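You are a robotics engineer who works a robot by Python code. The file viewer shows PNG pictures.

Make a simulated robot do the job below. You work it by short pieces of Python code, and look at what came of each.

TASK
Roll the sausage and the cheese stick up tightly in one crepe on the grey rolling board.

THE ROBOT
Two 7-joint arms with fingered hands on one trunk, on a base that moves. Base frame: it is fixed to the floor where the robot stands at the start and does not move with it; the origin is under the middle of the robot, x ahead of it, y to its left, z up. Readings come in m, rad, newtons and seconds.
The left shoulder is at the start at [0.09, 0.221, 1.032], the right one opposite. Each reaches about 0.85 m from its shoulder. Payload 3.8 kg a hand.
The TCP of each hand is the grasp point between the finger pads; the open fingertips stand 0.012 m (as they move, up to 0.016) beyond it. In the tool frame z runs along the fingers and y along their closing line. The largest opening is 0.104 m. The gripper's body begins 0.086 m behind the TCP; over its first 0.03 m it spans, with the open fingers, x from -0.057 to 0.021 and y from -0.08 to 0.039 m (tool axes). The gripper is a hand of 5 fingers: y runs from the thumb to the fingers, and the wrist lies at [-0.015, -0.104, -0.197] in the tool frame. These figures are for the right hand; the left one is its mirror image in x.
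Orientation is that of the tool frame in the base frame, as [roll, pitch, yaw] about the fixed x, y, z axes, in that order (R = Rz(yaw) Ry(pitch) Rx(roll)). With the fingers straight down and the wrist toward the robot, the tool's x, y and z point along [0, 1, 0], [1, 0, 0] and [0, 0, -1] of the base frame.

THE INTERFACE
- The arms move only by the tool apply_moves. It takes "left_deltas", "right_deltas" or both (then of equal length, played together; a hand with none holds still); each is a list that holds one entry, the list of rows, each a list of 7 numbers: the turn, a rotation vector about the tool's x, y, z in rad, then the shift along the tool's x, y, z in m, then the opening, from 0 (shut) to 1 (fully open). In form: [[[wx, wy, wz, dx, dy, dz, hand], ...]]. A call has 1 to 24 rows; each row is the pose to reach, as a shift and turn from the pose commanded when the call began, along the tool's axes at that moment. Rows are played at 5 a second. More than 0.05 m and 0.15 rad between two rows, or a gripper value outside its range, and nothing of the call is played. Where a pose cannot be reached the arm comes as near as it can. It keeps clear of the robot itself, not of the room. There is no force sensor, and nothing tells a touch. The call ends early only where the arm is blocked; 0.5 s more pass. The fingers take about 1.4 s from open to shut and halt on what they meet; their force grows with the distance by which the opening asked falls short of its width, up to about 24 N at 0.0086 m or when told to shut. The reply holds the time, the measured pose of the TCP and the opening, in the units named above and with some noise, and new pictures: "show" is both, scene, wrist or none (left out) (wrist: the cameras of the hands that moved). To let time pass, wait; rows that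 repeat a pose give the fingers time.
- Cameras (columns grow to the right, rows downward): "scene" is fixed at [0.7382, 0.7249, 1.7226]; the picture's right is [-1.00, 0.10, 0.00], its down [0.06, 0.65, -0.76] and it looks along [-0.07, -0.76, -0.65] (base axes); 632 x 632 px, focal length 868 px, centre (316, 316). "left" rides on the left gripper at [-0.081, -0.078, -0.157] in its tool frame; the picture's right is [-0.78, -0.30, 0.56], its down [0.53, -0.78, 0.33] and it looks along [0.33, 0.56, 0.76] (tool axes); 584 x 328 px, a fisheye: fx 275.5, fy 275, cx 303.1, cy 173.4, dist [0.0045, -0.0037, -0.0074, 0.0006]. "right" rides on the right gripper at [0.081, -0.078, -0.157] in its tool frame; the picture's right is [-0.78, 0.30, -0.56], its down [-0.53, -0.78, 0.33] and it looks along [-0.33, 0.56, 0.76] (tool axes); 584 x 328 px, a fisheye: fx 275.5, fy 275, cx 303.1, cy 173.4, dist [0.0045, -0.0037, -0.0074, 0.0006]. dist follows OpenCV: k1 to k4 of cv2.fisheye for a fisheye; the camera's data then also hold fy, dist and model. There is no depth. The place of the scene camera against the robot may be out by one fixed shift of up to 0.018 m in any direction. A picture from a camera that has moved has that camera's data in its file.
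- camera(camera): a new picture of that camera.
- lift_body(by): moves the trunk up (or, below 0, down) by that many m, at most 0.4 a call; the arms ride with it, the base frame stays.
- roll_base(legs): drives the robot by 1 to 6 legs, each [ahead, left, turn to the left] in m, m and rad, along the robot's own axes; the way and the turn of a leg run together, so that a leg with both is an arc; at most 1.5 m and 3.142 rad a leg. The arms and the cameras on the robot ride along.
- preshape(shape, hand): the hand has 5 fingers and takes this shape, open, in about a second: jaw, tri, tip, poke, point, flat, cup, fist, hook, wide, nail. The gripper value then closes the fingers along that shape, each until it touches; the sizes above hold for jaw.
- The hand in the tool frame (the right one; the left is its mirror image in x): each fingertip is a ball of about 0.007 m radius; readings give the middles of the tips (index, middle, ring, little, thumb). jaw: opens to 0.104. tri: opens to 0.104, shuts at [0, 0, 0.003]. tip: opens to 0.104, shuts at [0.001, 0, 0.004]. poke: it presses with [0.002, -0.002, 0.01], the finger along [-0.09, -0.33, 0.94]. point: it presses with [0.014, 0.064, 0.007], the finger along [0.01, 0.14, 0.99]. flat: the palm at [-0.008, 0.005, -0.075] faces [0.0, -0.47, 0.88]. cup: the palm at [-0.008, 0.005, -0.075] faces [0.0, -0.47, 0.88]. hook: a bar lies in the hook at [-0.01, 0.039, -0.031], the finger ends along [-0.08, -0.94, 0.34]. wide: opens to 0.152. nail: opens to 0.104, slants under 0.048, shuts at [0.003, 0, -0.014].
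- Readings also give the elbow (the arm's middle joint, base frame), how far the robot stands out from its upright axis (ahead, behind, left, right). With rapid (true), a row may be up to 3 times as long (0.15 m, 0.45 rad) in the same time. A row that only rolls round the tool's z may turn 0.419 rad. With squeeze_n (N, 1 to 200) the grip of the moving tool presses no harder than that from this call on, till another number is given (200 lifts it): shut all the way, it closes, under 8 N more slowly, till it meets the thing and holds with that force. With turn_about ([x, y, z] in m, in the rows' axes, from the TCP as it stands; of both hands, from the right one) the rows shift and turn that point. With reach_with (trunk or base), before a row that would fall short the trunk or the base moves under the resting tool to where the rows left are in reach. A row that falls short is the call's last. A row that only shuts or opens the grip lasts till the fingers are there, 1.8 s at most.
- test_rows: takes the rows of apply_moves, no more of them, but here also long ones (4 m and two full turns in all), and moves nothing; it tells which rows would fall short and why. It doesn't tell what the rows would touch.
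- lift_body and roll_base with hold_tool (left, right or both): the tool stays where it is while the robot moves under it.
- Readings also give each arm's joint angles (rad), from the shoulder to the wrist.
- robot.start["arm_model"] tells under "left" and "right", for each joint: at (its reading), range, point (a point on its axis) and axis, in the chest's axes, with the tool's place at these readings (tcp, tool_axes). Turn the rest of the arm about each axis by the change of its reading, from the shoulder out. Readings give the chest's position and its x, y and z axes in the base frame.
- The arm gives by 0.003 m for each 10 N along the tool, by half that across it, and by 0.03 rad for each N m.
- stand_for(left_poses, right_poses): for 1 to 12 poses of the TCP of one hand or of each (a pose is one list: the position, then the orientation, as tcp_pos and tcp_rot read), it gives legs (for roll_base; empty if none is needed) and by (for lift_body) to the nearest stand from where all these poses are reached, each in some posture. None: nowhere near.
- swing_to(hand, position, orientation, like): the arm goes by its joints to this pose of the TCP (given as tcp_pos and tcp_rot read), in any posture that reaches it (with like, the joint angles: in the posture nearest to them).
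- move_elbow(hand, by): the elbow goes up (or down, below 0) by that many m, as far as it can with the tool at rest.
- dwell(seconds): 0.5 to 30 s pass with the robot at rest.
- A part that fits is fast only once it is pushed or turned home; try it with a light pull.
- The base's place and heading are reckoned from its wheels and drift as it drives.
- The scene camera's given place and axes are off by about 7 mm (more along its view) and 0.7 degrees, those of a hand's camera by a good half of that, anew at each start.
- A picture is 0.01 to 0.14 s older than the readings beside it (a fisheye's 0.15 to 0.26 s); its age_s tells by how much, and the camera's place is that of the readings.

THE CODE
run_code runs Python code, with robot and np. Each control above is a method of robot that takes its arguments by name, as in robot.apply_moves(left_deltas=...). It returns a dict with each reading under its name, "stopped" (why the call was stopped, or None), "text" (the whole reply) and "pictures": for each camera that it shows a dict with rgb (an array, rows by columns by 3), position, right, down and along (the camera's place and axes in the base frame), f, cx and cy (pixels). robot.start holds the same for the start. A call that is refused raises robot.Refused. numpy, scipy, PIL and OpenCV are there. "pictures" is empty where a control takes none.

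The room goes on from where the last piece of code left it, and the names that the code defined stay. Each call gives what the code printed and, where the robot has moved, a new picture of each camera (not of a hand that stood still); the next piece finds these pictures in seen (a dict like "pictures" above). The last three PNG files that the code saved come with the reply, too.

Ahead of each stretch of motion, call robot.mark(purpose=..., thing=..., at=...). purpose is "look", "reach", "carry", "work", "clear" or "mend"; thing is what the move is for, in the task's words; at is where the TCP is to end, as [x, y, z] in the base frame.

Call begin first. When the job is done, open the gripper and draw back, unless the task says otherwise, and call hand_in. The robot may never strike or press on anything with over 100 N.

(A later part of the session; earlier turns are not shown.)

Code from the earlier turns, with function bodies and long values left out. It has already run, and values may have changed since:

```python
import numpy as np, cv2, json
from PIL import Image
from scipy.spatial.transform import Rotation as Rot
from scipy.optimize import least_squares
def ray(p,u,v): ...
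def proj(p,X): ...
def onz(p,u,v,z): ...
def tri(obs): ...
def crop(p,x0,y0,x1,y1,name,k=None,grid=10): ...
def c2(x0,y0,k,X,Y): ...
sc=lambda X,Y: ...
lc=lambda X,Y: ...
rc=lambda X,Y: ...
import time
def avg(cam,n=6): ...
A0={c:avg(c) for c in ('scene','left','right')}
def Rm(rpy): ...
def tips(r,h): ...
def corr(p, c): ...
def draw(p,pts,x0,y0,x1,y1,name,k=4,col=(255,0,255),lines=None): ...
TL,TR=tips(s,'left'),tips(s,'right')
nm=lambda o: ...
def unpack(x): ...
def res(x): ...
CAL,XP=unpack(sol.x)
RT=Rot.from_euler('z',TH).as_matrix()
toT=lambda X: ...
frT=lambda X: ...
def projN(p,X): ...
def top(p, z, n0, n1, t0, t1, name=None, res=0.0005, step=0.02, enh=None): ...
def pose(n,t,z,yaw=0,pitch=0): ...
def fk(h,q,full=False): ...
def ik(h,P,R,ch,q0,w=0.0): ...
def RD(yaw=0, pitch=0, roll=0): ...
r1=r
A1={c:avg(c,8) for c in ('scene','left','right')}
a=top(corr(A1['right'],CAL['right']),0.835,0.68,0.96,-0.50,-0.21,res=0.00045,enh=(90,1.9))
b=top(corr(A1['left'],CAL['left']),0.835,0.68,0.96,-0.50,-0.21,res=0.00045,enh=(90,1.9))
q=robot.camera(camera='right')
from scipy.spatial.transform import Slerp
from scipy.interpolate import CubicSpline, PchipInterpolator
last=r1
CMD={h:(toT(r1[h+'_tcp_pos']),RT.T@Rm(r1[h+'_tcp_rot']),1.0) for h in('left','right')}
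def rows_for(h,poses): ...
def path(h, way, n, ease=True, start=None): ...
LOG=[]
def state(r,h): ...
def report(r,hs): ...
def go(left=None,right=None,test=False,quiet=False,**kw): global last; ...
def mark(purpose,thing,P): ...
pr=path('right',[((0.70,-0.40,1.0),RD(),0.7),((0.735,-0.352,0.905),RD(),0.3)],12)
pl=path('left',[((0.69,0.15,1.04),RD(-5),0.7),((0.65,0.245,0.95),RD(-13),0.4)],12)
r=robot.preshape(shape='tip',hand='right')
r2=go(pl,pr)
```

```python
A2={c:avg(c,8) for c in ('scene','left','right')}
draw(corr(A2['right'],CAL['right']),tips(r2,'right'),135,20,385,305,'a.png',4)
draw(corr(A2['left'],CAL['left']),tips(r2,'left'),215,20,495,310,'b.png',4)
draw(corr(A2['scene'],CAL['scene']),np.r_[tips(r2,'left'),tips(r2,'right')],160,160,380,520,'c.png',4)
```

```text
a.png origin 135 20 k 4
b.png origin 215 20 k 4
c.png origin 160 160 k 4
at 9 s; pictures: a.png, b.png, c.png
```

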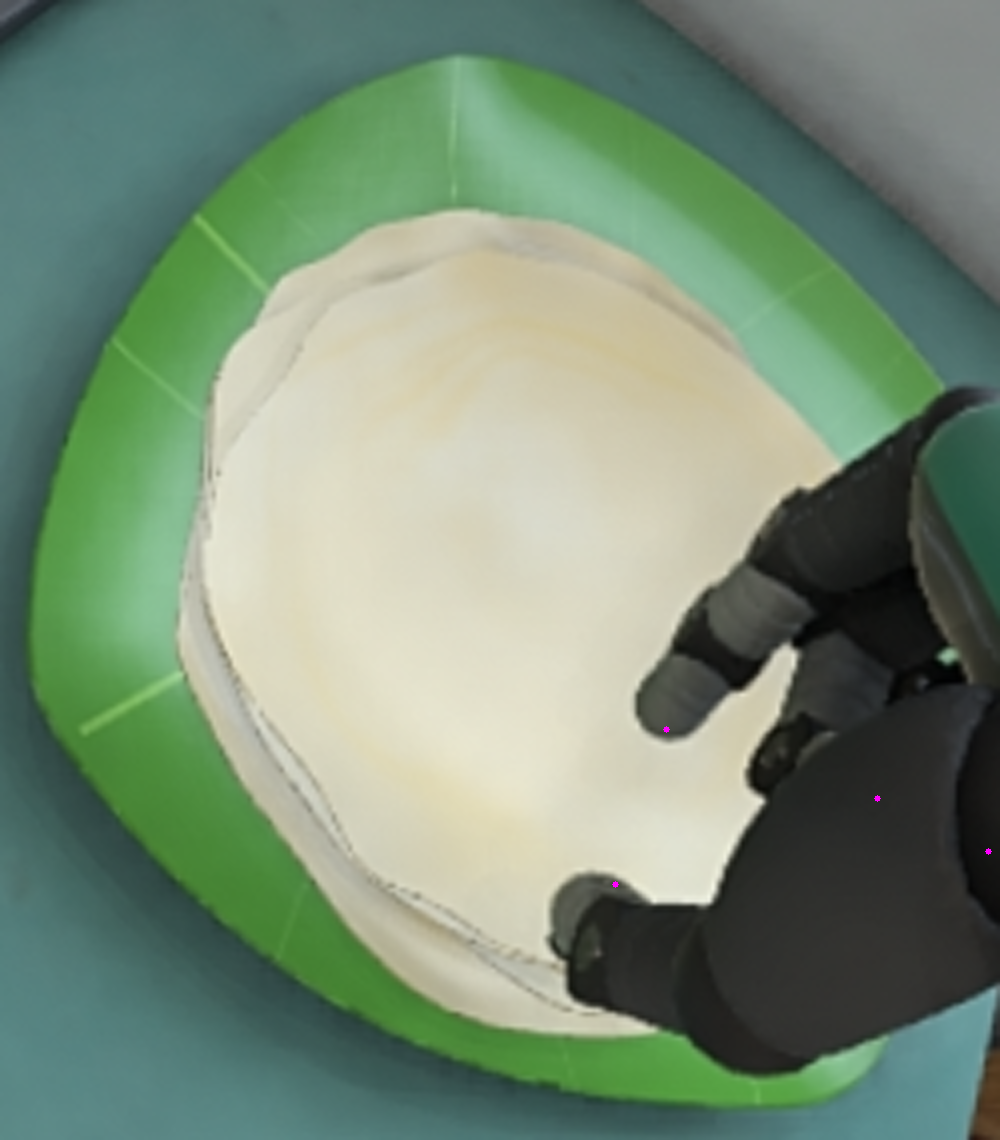

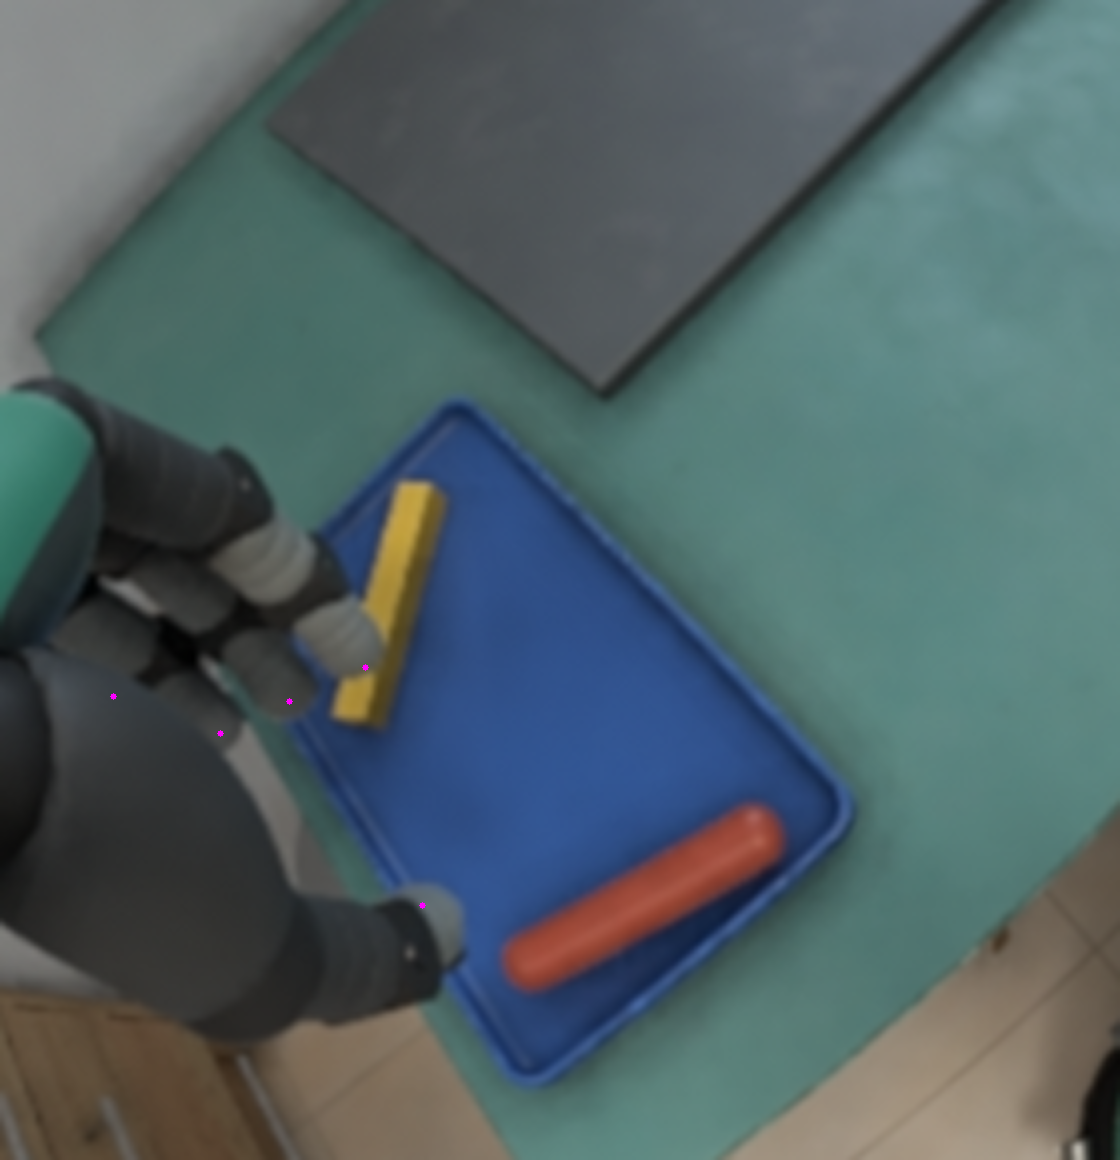

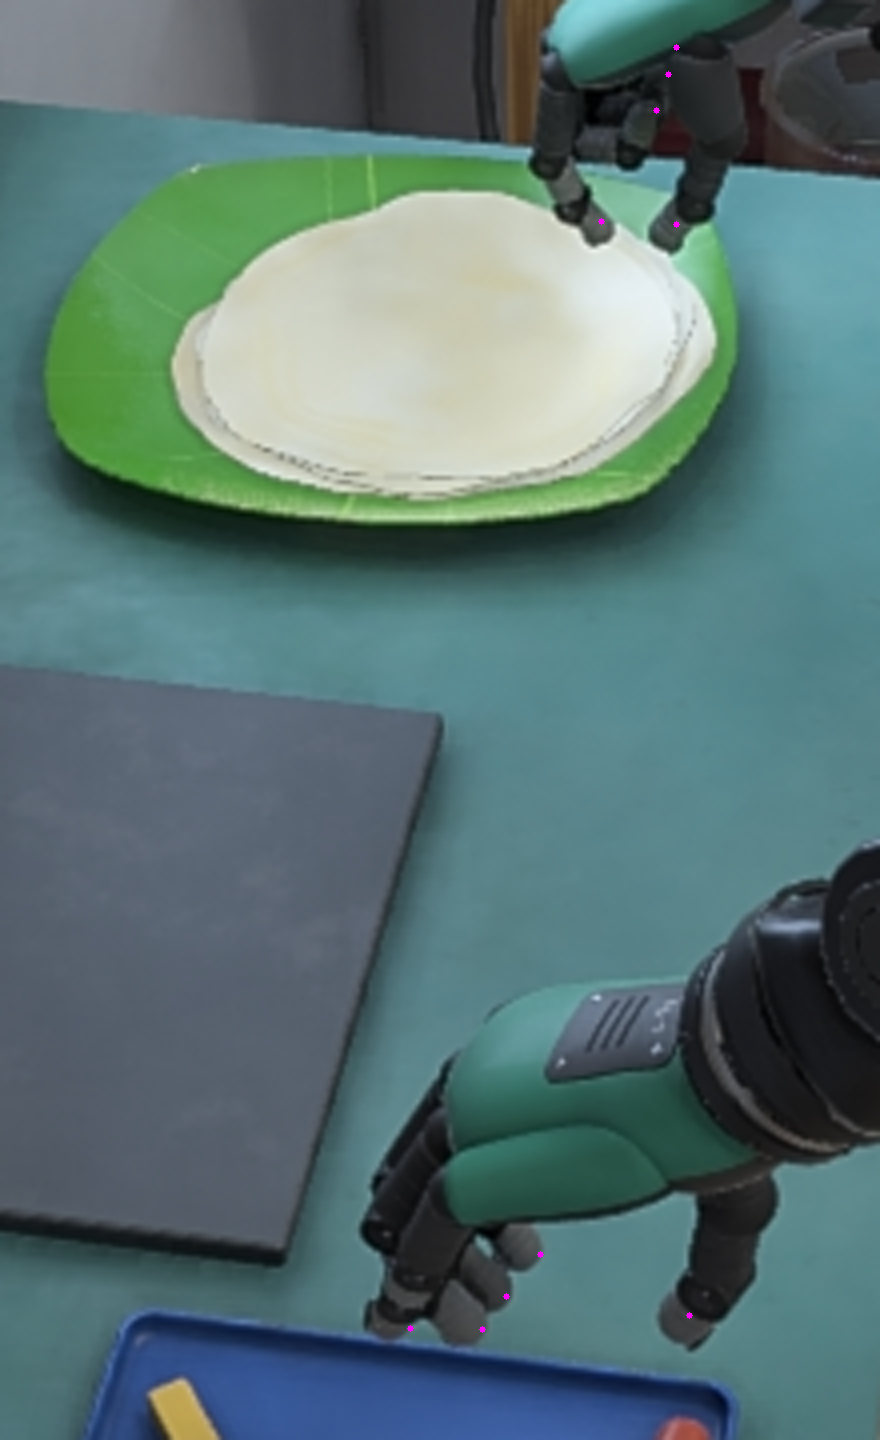

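```python
import re,ast
def now_tips(h):
    t=robot.test_rows(**{h+'_deltas':[[[0,0,0,0,0,0,CMD[h][2]]]]})
    m=re.search(h+r' fingertips at the last pose, as now bent \(base frame\): (\[\[.*\]\])',t['text'])
    return np.array(ast.literal_eval(m.group(1))),t
for h in('left','right'):
    T,t=now_tips(h); print(t.keys()); T=T@RT
    print(h,T,(T-CMD[h][0])@CMD[h][1])
```

```text
dict_keys(['stopped', 'text', 'every row is in reach', 'left fingertips at the last pose, as now bent (base frame)', 'pictures'])
left [[0.671  0.2344 0.947 ]
 [0.6773 0.2504 0.947 ]
 [0.6816 0.266  0.95  ]
 [0.7003 0.2779 0.962 ]
 [0.6259 0.2498 0.948 ]] [[-0.0056  0.0229  0.003 ]
 [ 0.0114  0.0254  0.003 ]
 [ 0.0275  0.0261  0.    ]
 [ 0.0434  0.0416 -0.012 ]
 [-0.0007 -0.0246  0.002 ]]
dict_keys(['stopped', 'text', 'every row is in reach', 'right fingertips at the last pose, as now bent (base frame)', 'pictures'])
right [[ 0.7515 -0.3497  0.904 ]
 [ 0.7314 -0.3599  0.955 ]
 [ 0.728  -0.3752  0.963 ]
 [ 0.7268 -0.3868  0.969 ]
 [ 0.7195 -0.3495  0.905 ]] [[ 0.0023  0.0165  0.001 ]
 [-0.0079 -0.0036 -0.05  ]
 [-0.0232 -0.007  -0.058 ]
 [-0.0348 -0.0082 -0.064 ]
 [ 0.0025 -0.0155  0.    ]]
at 9 s; pictures: scene
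```

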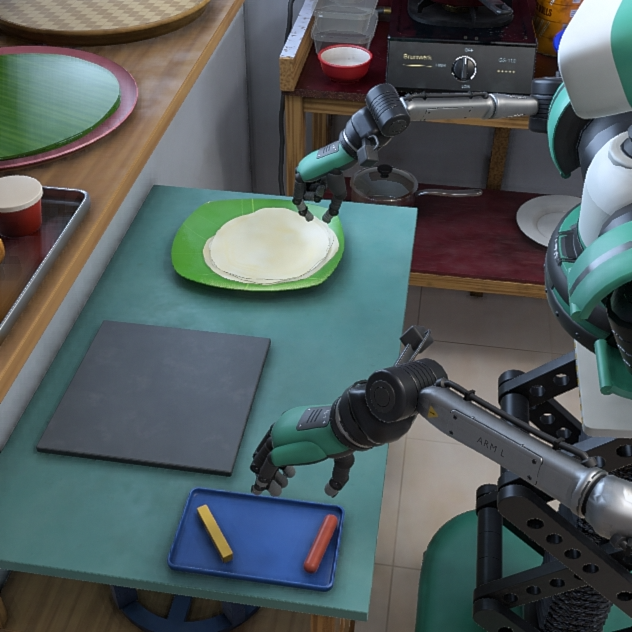

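```python
print([ (c,A2[c].get('age_s'),seen[c].get('age_s') if c in seen else None) for c in A2])
p=robot.camera(camera='right')['pictures']['right']; print(p['age_s'])
draw(corr(A2['scene'],CAL['scene']),tips(r2,'right')[[0,4]],285,165,355,235,'a.png',12)
draw(corr(p,CAL['right']),tips(r2,'right')[[0,4]],255,150,345,285,'b.png',7)
draw(corr(A2['scene'],CAL['scene']),tips(r2,'left'),240,440,365,505,'c.png',9)
```

```text
[('scene', 0.082, 0.082), ('left', 0.183, 0.183), ('right', 0.22, 0.22)]
0.22
a.png origin 285 165 k 12
b.png origin 255 150 k 7
c.png origin 240 440 k 9
at 9 s; pictures: a.png, b.png, c.png
```

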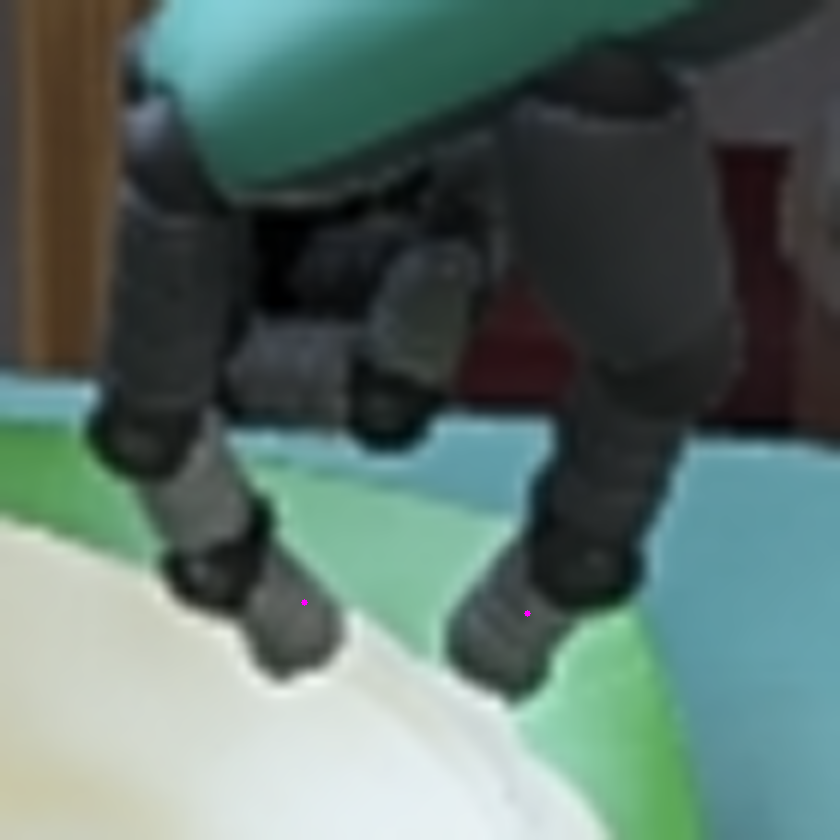

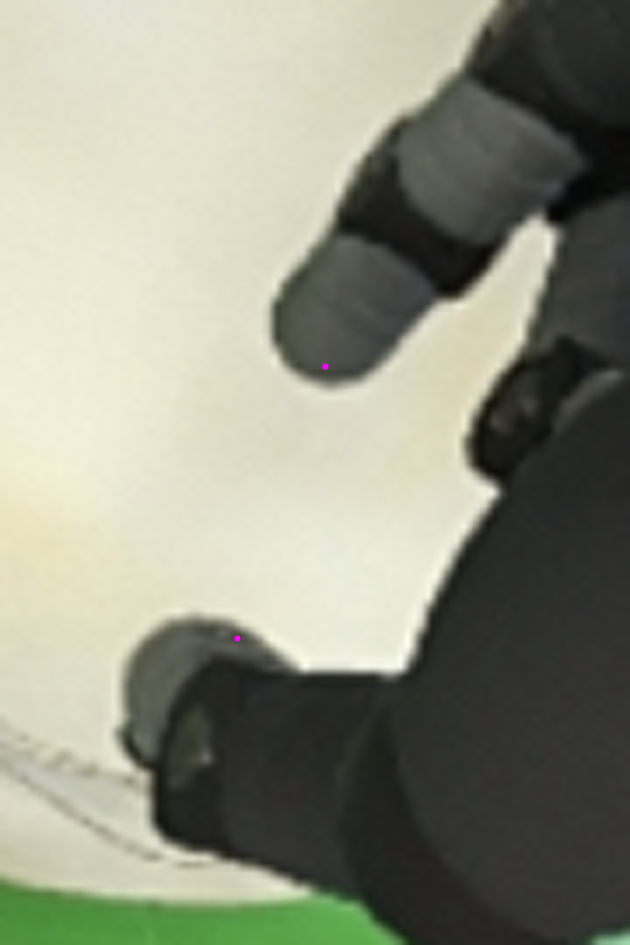

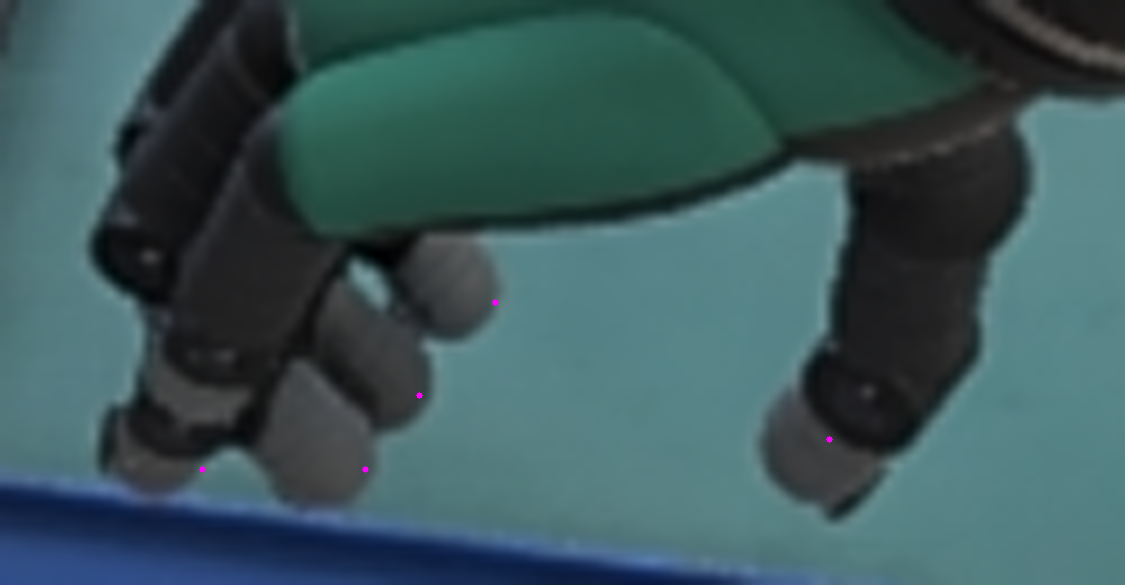

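```python
r2=robot.dwell(seconds=0.5); last=r2; report(r2,['left','right'])
A2={c:avg(c,8) for c in ('scene','left','right')}
draw(corr(A2['right'],CAL['right']),tips(r2,'right'),135,20,385,305,'a.png',4)
draw(corr(A2['left'],CAL['left']),tips(r2,'left'),215,20,495,310,'b.png',4)
draw(corr(A2['scene'],CAL['scene']),np.r_[tips(r2,'left'),tips(r2,'right')],160,160,380,520,'c.png',4)
```

```text
left TCP [0.6499 0.2462 0.9508] err mm [-0.1  1.2  0.8] rot err [-0.    -0.001  0.003] gap 0.0417 q [1.22, 1.803, -1.199, 2.442, 1.222, -0.862, 0.592] elbow [0.28 0.46 1.2 ]
   tips [[-0.0063, 0.0281, 0.0043], [0.0105, 0.0281, 0.0048], [0.0269, 0.028, -0.0001], [0.0426, 0.031, -0.0118], [-0.0002, -0.0276, 0.0041]]
right TCP [ 0.7329 -0.3505  0.9063] err mm [-2.1  1.5  1.3] rot err [ 0.    -0.003  0.003] gap 0.0309 q [0.3, 1.164, -0.23, 2.169, 0.827, -1.241, 0.668] elbow [ 0.35 -0.53  1.05]
   tips [[0.0007, 0.022, 0.0044], [-0.0088, -0.0044, -0.0467], [-0.0249, -0.0072, -0.0551], [-0.0366, -0.0079, -0.0618], [-0.0006, -0.0227, 0.0025]]
t 9.9 stopped None chest [0.2453, -0.1141, 1.1706]
a.png origin 135 20 k 4
b.png origin 215 20 k 4
c.png origin 160 160 k 4
at 10 s; pictures: scene, a.png, b.png, c.png
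```

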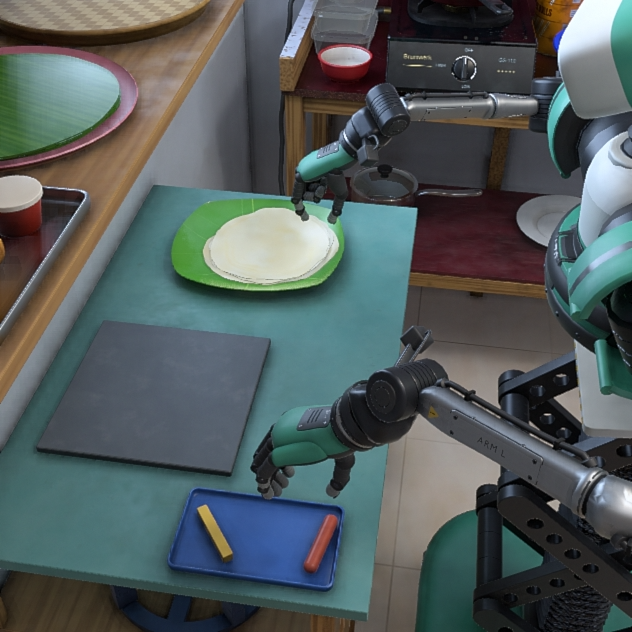

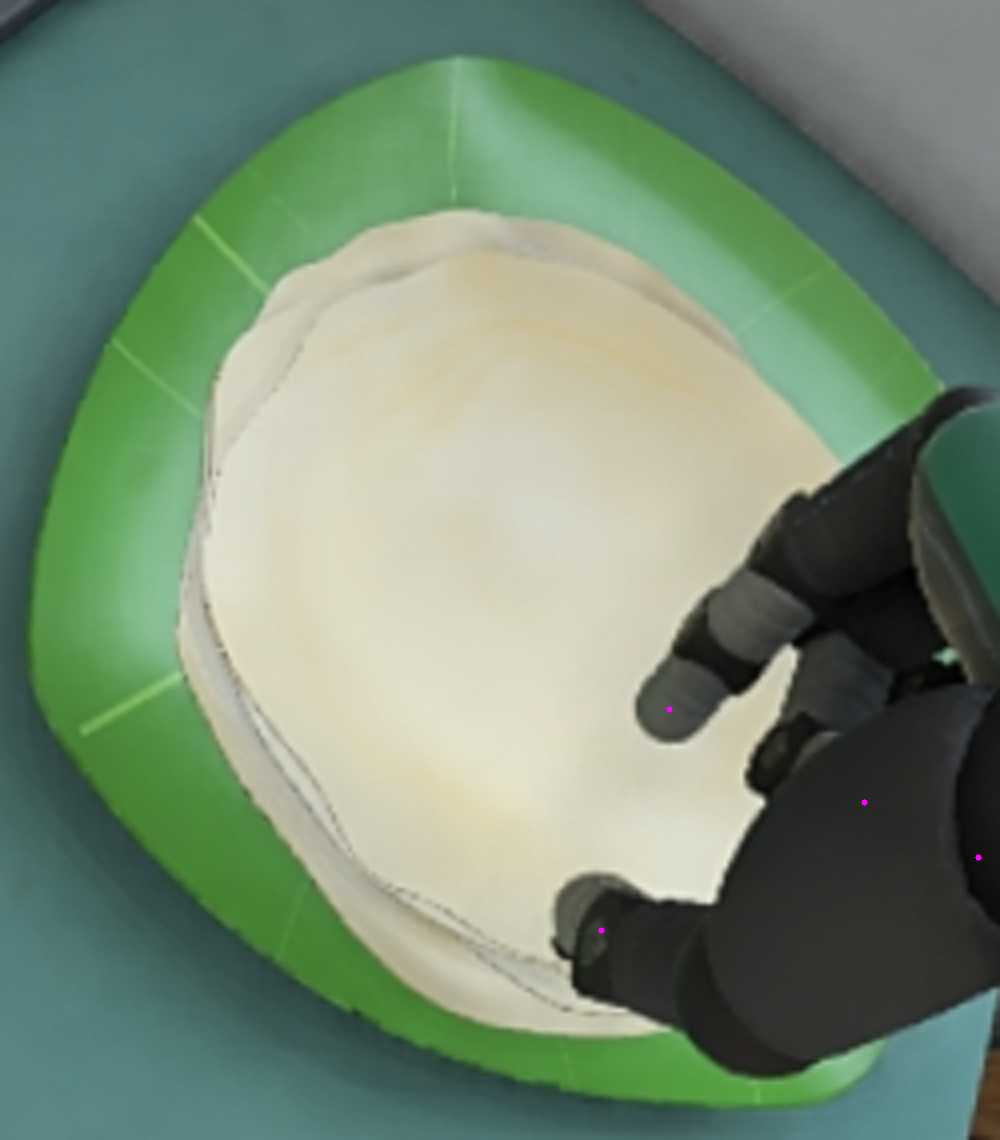

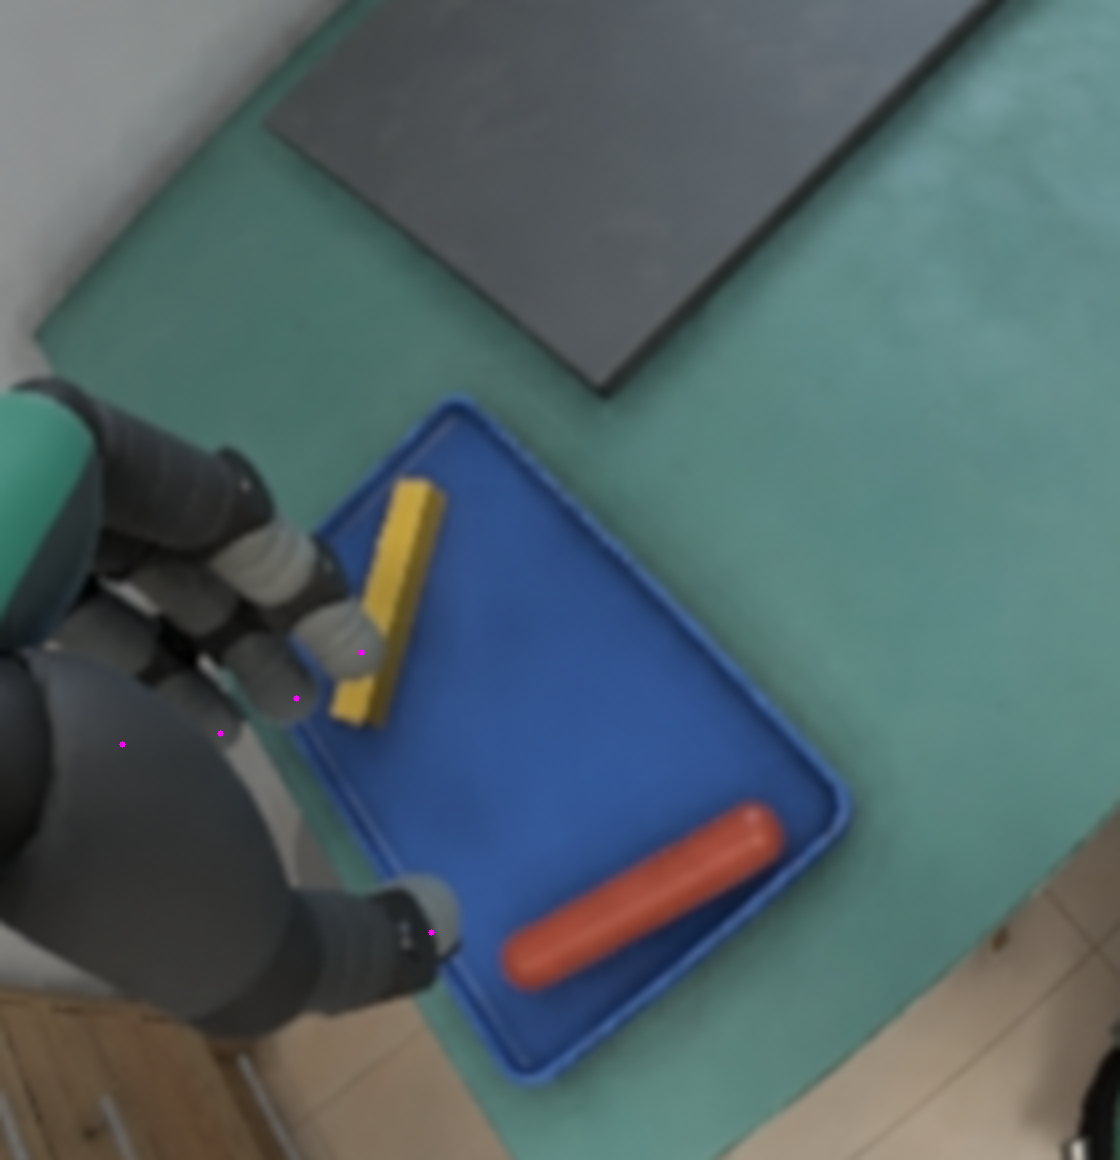

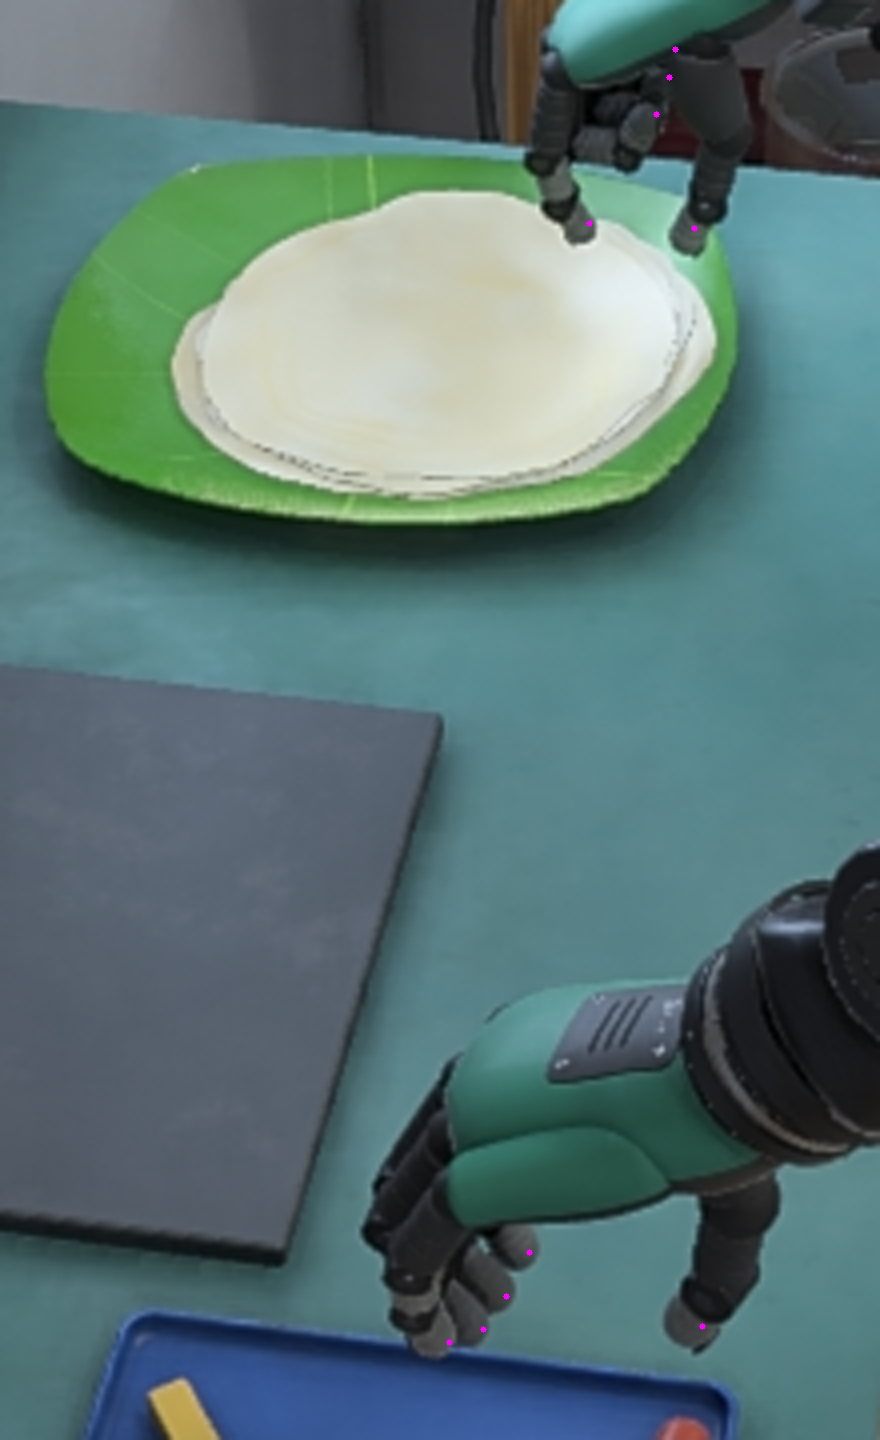

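```python
crop(A2['right'],0,0,420,130,'a.png',3)
crop(A1['right'],0,0,320,300,'b.png',3)
crop(A1['left'],225,0,520,328,'c.png',3)
```

```text
a.png origin 0 0 k 3
b.png origin 0 0 k 3
c.png origin 225 0 k 3
at 10 s; pictures: a.png, b.png, c.png
```

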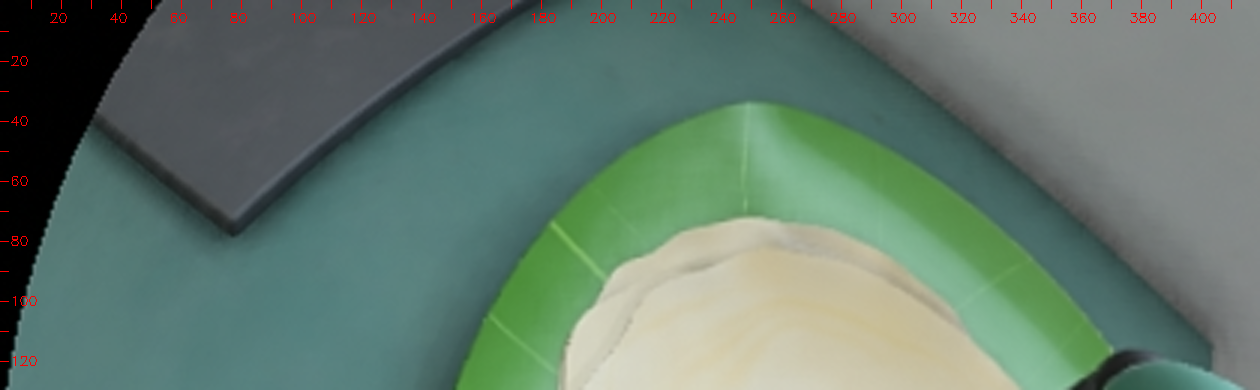

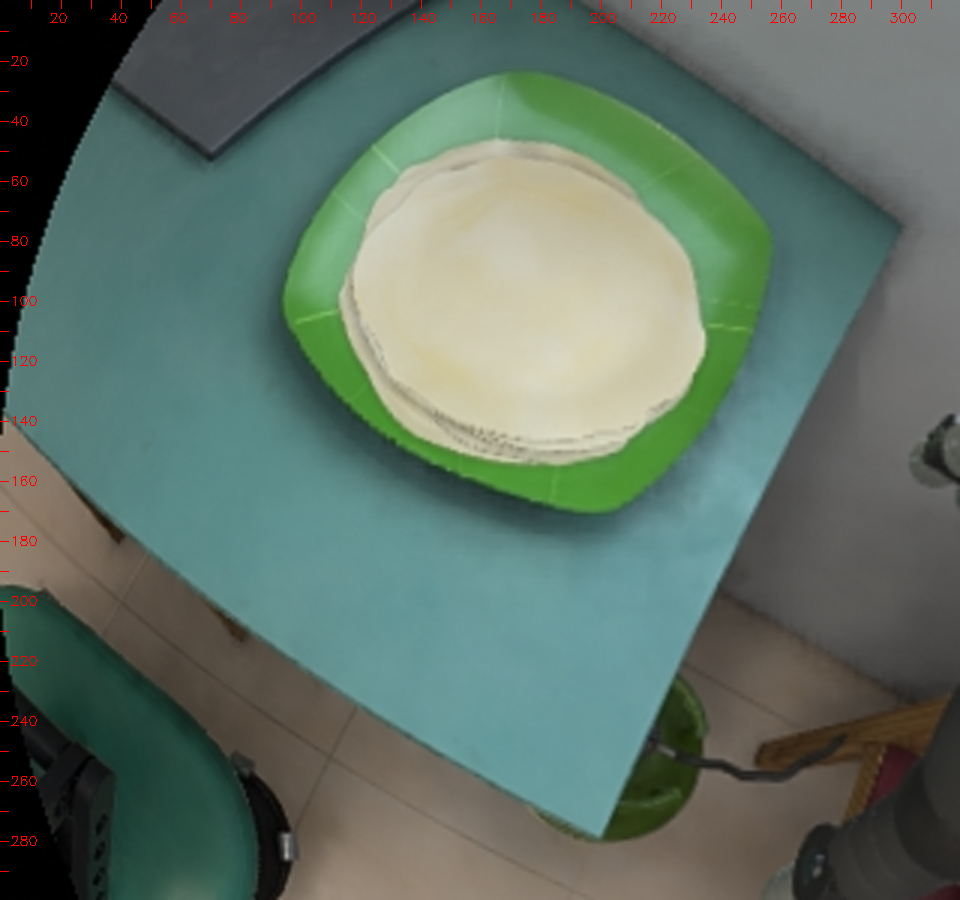

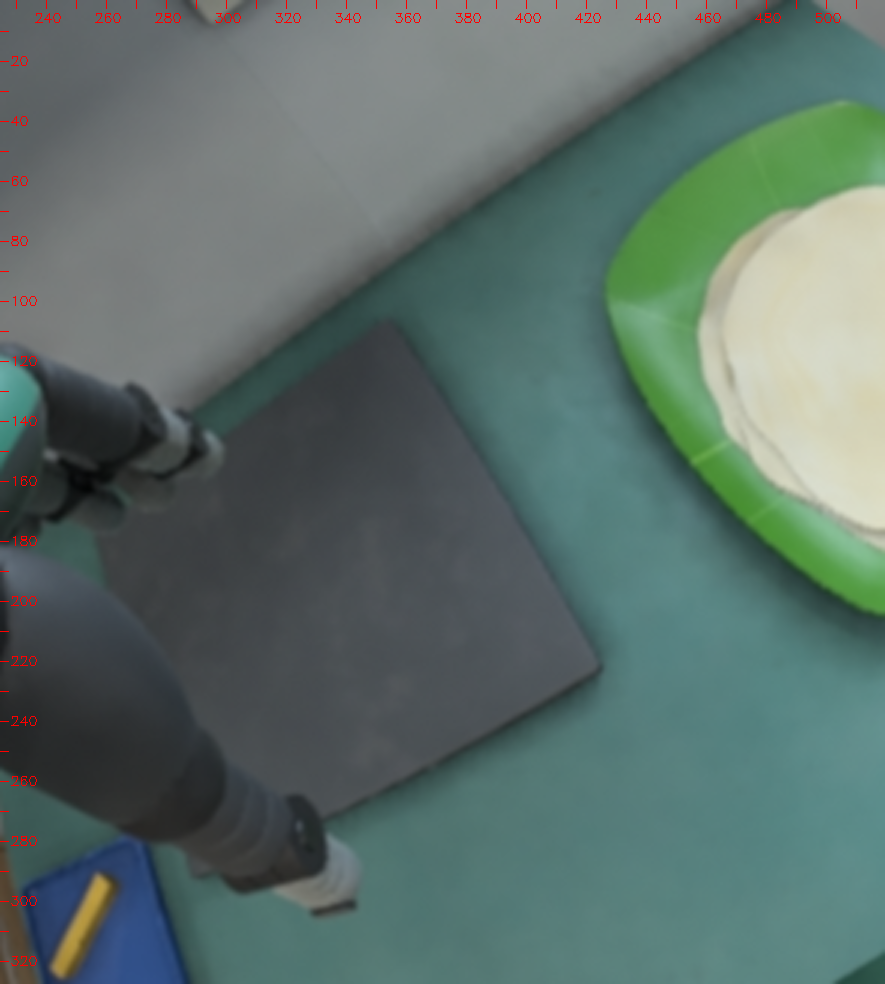

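```python
V={'S':('scene',A0['scene'],0),'L0':('left',A0['left'],0),'R0':('right',A0['right'],0),'L1':('left',A1['left'],1),'R1':('right',A1['right'],1),'L2':('left',A2['left'],1),'R2':('right',A2['right'],1)}
def o(v,x0,y0,k,X,Y,sg=0.6): return (v,)+c2(x0,y0,k,X,Y)+(sg,)
OB={'bNR':[o('S',20,300,3,752,116),o('L0',265,0,4,818,224),o('R0',60,0,3,484,154),o('R1',0,0,3,211,152),o('L1',225,0,3,602,666),o('R2',0,0,3,233,222)],
'bFR':[o('S',20,300,3,252,61),o('R0',60,0,3,682,66),o('L1',225,0,3,391,316,1)],
'bNL':[o('S',20,300,3,635,518),o('L0',265,0,4,332,431),o('L2',215,20,4,603,387)],
'bFL':[o('S',20,300,3,50,441),o('L0',265,0,4,247,138),o('L2',215,20,4,264,124)],
'tFR':[('S',153.5,185,.7),o('R1',0,0,3,903,228),o('R2',0,0,3,1213,345,1)],
'tNR':[('S',417,207.5,.7),o('R1',0,0,3,601,838)],
'tNL':[o('S',20,300,3,1042,937),o('L0',265,0,4,102,905,1)],
'tFL':[o('L0',265,0,4,51,224,1),o('L2',215,20,4,34,335,1)],
's1':[o('R1',90,15,6,205,201),o('L1',420,25,5,177,648),o('R2',135,20,4,196,216),o('R0',220,40,6,310,162)],
's2':[o('R1',90,15,6,125,292),o('R2',135,20,4,114,343),o('R0',220,40,6,253,223)],
's3':[o('R1',90,15,6,50,555),o('L1',420,25,5,531,882),o('R2',135,20,4,81,732),o('R0',220,40,6,196,419)],
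's5':[o('R1',90,15,6,963,568),o('L1',420,25,5,639,140),o('S',150,180,6,616,113)],
'cFR':[o('S',150,470,6,281,232),o('L2',215,20,4,397,479)],'cNR':[o('S',150,470,6,334,205),o('L2',215,20,4,430,479,1)],
'cFL':[o('S',150,470,6,441,530),o('L2',215,20,4,331,714)],'cNL':[o('S',150,470,6,497,497),o('L2',215,20,4,362,722,1)],
'sR':[o('S',150,470,6,1089,301),o('L2',215,20,4,752,835),o('L0',265,0,4,266,722)],'sL':[o('S',150,470,6,963,577),o('L2',215,20,4,534,957),o('L0',265,0,4,143,738)]}
TL2,TR2=tips(r2,'left'),tips(r2,'right')
KN=[('S',0,TL[4],(527.8,330.8),1.2),('S',0,TL[2],(428.3,351),1.5),('S',0,TR[4],(532.3,125.8),1.2),('S',0,TR[0],(458.5,131),1.2),
('L0',0,TL[0],(291.5,150.8),2),('L0',0,TL[1],(275,161.5),1.5),('L0',0,TL[2],(257.8,169.5),1.5),('L0',0,TL[4],(335.3,294),3),
('R0',0,TR[0],(310.5,153.5),2),('R0',0,TR[1],(326.3,164.5),1.5),('R0',0,TR[2],(344.5,173.5),1.5),('R0',0,TR[4],(263.5,304),3),
('S',1,TR2[0],c2(160,160,4,579,228),.8),('S',1,TR2[4],c2(160,160,4,688,236),.8),('S',1,TL2[0],c2(160,160,4,432,1335),1.2),('S',1,TL2[4],c2(160,160,4,688,1322),1.2),('S',1,TL2[3],c2(160,160,4,515,1245),1.2),
('R2',1,TR2[0],c2(135,20,4,669,709),1),('R2',1,TR2[4],c2(135,20,4,592,912),3),('L2',1,TL2[0],c2(215,20,4,352,646),1.2),('L2',1,TL2[1],c2(215,20,4,283,690),1.5),('L2',1,TL2[4],c2(215,20,4,425,912),3)]
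keys=list(OB); piv=np.array([0.24,-0.11,0])
def drift(X,d): return Rot.from_euler('z',d[2]).as_matrix()@(X-piv)+piv+[d[0],d[1],0]   # frame 0 -> present readings
def driftcam(p,d):
    q=dict(p);Rz=Rot.from_euler('z',d[2]).as_matrix();q['position']=drift(np.array(p['position']),d)
    for k in('right','down','along'): q[k]=Rz@p[k]
    return q
def unpack(x): return {'scene':x[:6],'left':x[6:12],'right':x[12:18]},x[18:21],dict(zip(keys,x[21:].reshape(-1,3)))
def res(x):
    C,d,X=unpack(x); r=[]
    r+=list(C['scene'][:3]/0.014)+list(C['scene'][3:]/0.008)
    for h in('left','right'): r+=list(C[h][:3]/0.003)+list(C[h][3:]/0.006)
    r+=list(d/[0.01,0.01,0.02])
    W={v:(driftcam(corr(p,C[c]),d) if f==0 else corr(p,C[c])) for v,(c,p,f) in V.items()}
    for v,f,Xk,uv,sg in KN: r+=list((proj(W[v],drift(Xk,d) if f==0 else Xk)-uv)/sg)
    for k in keys:
        for v,u_,v_,sg in OB[k]: r+=list((proj(W[v],X[k])-[u_,v_])/sg)
    for k in('bFR','bNL','bFL'): r.append((X[k][2]-X['bNR'][2])/0.0005)
    for k in('tFR','tNR','tFL'): r.append((X[k][2]-X['tNL'][2])/0.0005)
    r.append((X['sR'][2]-X['sL'][2])/0.0005)
    for k in('cNR','cFL','cNL'): r.append((X[k][2]-X['cFR'][2])/0.0005)
    r+=list((X['bNR']+X['bFL']-X['bFR']-X['bNL'])[:2]/0.001)
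    return np.array(r)
X0=[tri([(corr(V[v][1],CAL[V[v][0]]),u_,v_) for v,u_,v_,sg in OB[k]])[0] for k in keys]
sol=least_squares(res,np.r_[CAL['scene'],CAL['left'],CAL['right'],np.zeros(3),np.ravel(X0)],loss='soft_l1',x_scale=0.003)
CAL,DR,XP=unpack(sol.x); print(CAL,DR)
cov=np.linalg.inv(sol.jac.T@sol.jac); sd=np.sqrt(np.diag(cov))[21:].reshape(-1,3)
for i,k in enumerate(keys): print(k,toT(XP[k]),np.round(sd[i]*1000,1))
print(np.round(sol.fun,1))
def cam(p,c): 
    return driftcam(corr(p,CAL[c]),DR) if c=='scene' else corr(p,CAL[c])
```

```text
{'scene': array([-0.0115, -0.0137,  0.0174,  0.006 , -0.0001, -0.0109]), 'left': array([ 0.0008,  0.0042, -0.0068, -0.0055, -0.0008,  0.0006]), 'right': array([ 0.0048,  0.0003,  0.0033, -0.0076, -0.0062, -0.0009])} [-0.0001  0.0005  0.0014]
bNR [ 0.7711 -0.1164  0.8296] [1.  1.1 1.4]
bFR [ 1.039  -0.1155  0.8296] [1.9 1.8 1.4]
bNL [0.7701 0.1503 0.8295] [1.3 1.  1.4]
bFL [1.0382 0.1515 0.8296] [2.3 1.6 1.5]
tFR [ 1.088  -0.5362  0.8185] [2.1 2.5 1.9]
tNR [ 0.5742 -0.5403  0.8187] [1.4 1.5 1.9]
tNL [0.5714 0.3173 0.8186] [1.2 1.5 1.9]
tFL [1.0866 0.3204 0.8186] [5.9 2.4 2. ]
s1 [ 0.8325 -0.21    0.844 ] [1.7 1.  2.3]
s2 [ 0.7893 -0.2169  0.8438] [2.7 1.1 4. ]
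s3 [ 0.7117 -0.2605  0.841 ] [1.  0.9 2.2]
s5 [ 0.8771 -0.478   0.8458] [1.3 1.8 1.9]
cFR [0.7978 0.2201 0.8372] [1.6 1.  1.7]
cNR [0.7883 0.2118 0.8371] [1.5 1.2 1.7]
cFL [0.7477 0.2852 0.8371] [1.5 0.9 1.7]
cNL [0.738  0.2768 0.8373] [1.5 1.2 1.7]
sR [0.6293 0.2087 0.8333] [1.  0.8 1.8]
sL [0.6441 0.2761 0.8331] [1.1 0.9 1.7]
[ -0.8  -1.    1.2   0.8  -0.   -1.4   0.3   1.4  -2.3  -0.9  -0.1   0.1   1.6   0.1   1.1  -1.3  -1.   -0.2  -0.    0.1   0.1  -0.   -1.   -0.8  -0.1   0.4
   0.   -0.2  -0.1  -0.8  -0.4  -0.2  -0.7   0.3  -0.8  -1.2  -1.4   0.3  -0.1  -0.   -0.3  -0.2  -0.    0.1  -0.7   1.5   0.7   0.3  -0.4  18.  -17.6   1.1
   0.6 -16.2  19.6  -0.4  -0.3   0.5   1.5   0.5   0.2   1.2   0.3  -0.3   0.8  -0.1   0.3  -0.1   0.1   1.6   1.1  -0.9  -0.2   0.3   1.2   0.6  -0.1  -0.
   0.4   1.8  -0.1  -0.6   0.7  -0.4  -0.9  -1.1   1.6  -0.1  -0.    0.4   0.7  -0.2  -1.2   0.4  -0.7   0.2  -0.8  -0.1  -1.5  -0.3   0.7  -1.3   0.1  -0.2
   0.6  -0.1   0.1   0.5   0.2  -0.1  -0.4   0.2   0.3  -0.5  -0.5  -0.1  -0.6   0.    0.2  -0.4   0.3  -0.5   0.3   0.5  -0.   -0.5  -0.5  -0.2   0.3   0.1
   0.3   0.1  -0.3   0.3   0.   -0.3   0.2  -0.   -0.3  -0.1  -0.1  -0.3  -0.4   0.2   0.6   0.1  -0.1  -0.2  -0.   -0.2  -0.4  -0.    0.4   0.2   0.5   0.2
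  -1.   -0.3   1.3   0.6  -0.1   0.3  -0.2   0.4  -0.7  -0.6  -0.   -0.3   0.    0.   -0.3   0.   -0.2   0.1   0.    0.5  -0.1  -0.1   0.2   0.3   0.3]
at 10 s; pictures: none, as the robot has not moved
```

```python
KN[14]=('S',1,TL2[3],c2(160,160,4,432,1335),1.2); KN[16]=('S',1,TL2[0],c2(160,160,4,515,1245),1.2)
sol=least_squares(res,sol.x,loss='soft_l1',x_scale=0.003)
CAL,DR,XP=unpack(sol.x); print(CAL,DR,np.abs(sol.fun).max())
cov=np.linalg.inv(sol.jac.T@sol.jac); sd=np.sqrt(np.diag(cov))[21:].reshape(-1,3)
for i,k in enumerate(keys): print(k,toT(XP[k]),np.round(sd[i]*1000,1))
W={v:(driftcam(corr(p,CAL[c]),DR) if f==0 else corr(p,CAL[c])) for v,(c,p,f) in V.items()}
ims=[top(W[v],0.835,0.68,0.84,-0.46,-0.24,res=0.00035,enh=(100,2.0)) for v in('S','R2','R1','L1')]
Image.fromarray(np.vstack([np.hstack(ims[:2]),np.hstack(ims[2:])])).save('a.png')
```

```text
{'scene': array([-0.0101, -0.0119,  0.0187,  0.0073, -0.001 , -0.0112]), 'left': array([ 0.0009,  0.0042, -0.007 , -0.0063, -0.0007,  0.0003]), 'right': array([ 0.0047,  0.0004,  0.003 , -0.0075, -0.006 , -0.0012])} [-0.      0.0008  0.0012] 2.3325973968244242
bNR [ 0.7709 -0.1164  0.8297] [0.9 1.  1.2]
bFR [ 1.0385 -0.1153  0.8297] [1.8 1.7 1.3]
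bNL [0.7697 0.1504 0.8296] [1.1 1.  1.3]
bFL [1.0374 0.1518 0.8297] [2.1 1.5 1.3]
tFR [ 1.0879 -0.5361  0.8187] [2.1 2.5 1.8]
tNR [ 0.5741 -0.5403  0.8189] [1.4 1.5 1.8]
tNL [0.571  0.3173 0.8188] [1.1 1.4 1.8]
tFL [1.0855 0.3205 0.8189] [5.8 2.4 1.9]
s1 [ 0.8322 -0.21    0.8443] [1.6 1.  2.2]
s2 [ 0.7892 -0.2168  0.8439] [2.7 1.1 4. ]
s3 [ 0.7114 -0.2605  0.8413] [0.9 0.9 2.1]
s5 [ 0.877  -0.478   0.8459] [1.3 1.8 1.8]
cFR [0.7972 0.2202 0.8374] [1.3 1.1 1.4]
cNR [0.7877 0.2119 0.8373] [1.3 1.1 1.5]
cFL [0.7471 0.2853 0.8373] [1.2 0.9 1.4]
cNL [0.7374 0.2769 0.8375] [1.2 1.1 1.5]
sR [0.6289 0.2088 0.8334] [0.9 0.8 1.6]
sL [0.6436 0.2762 0.8331] [0.9 0.8 1.6]
at 10 s; pictures: a.png
```

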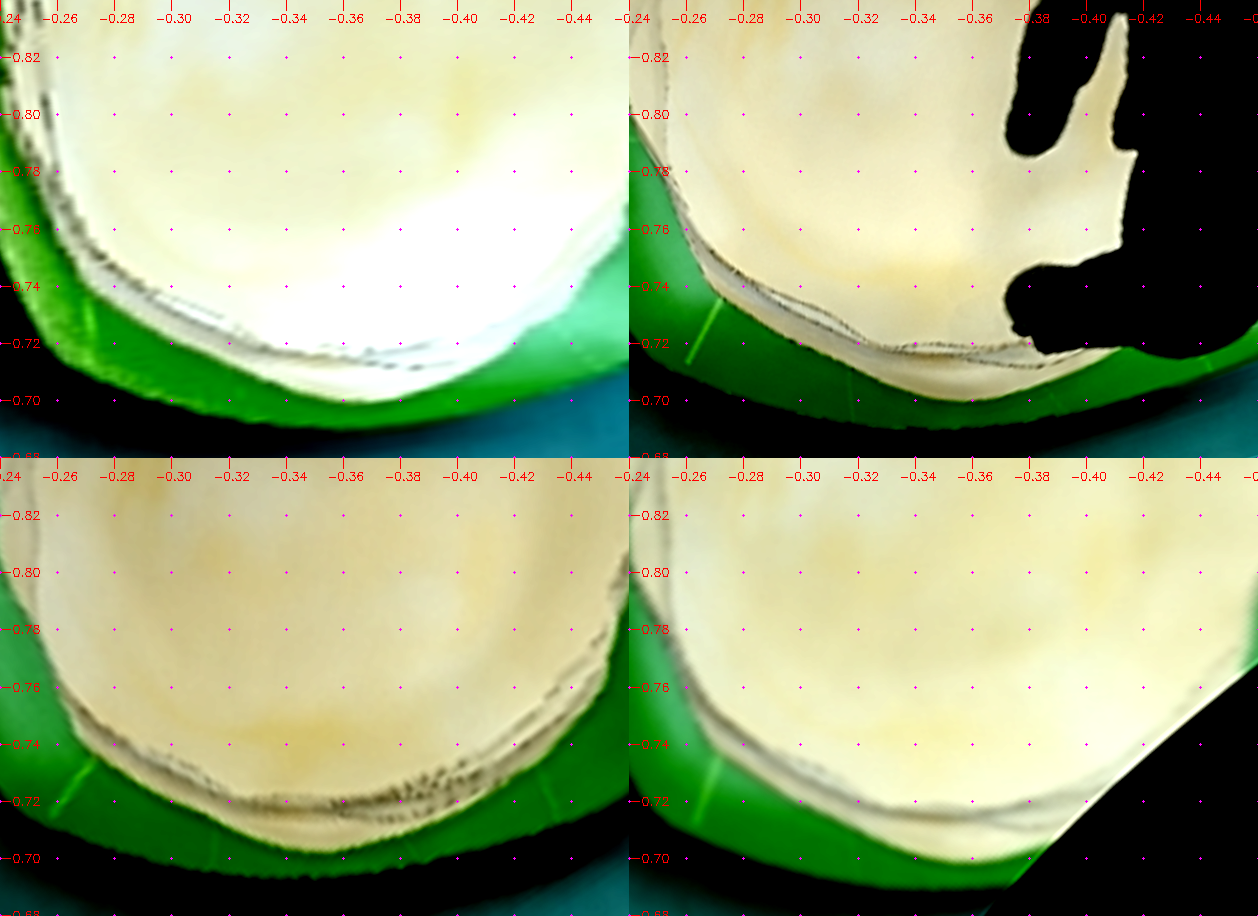

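```python
def sync(h,r=None):
    P,R=state(r or last,h); CMD[h]=(P,R,CMD[h][2])
sync('left');sync('right')
def hold(p,k=1): return p+[p[-1]]*k
mark('reach','crepe',(0.749,-0.35,0.848))
pr=path('right',[((0.7505,-0.350,0.860),RD(0,-8),0.3)],5)
r3=go(None,hold(pr))
A3={c:avg(c,6) for c in ('scene','right')}
draw(cam(A3['right'],'right'),tips(r3,'right')[[0,4]],190,130,400,328,'a.png',5)
draw(cam(A3['scene'],'scene'),tips(r3,'right')[[0,4]],270,190,360,280,'b.png',10)
```

```text
right TCP [ 0.753  -0.3479  0.8601] err mm [2.5 2.1 0.1] rot err [-0.002  0.005 -0.   ] gap 0.0315 q [0.482, 0.995, -0.408, 1.955, 0.812, -1.344, 0.55] elbow [ 0.39 -0.51  1.02]
   tips [[0.0007, 0.022, 0.0044], [-0.0088, -0.0044, -0.0467], [-0.0249, -0.0072, -0.0551], [-0.0366, -0.0079, -0.0618], [0.0002, -0.0236, 0.0027]]
t 11.3 stopped None chest [0.2452, -0.114, 1.1706]
real s 2.5
a.png origin 190 130 k 5
b.png origin 270 190 k 10
at 11 s; pictures: scene, right, a.png, b.png
```

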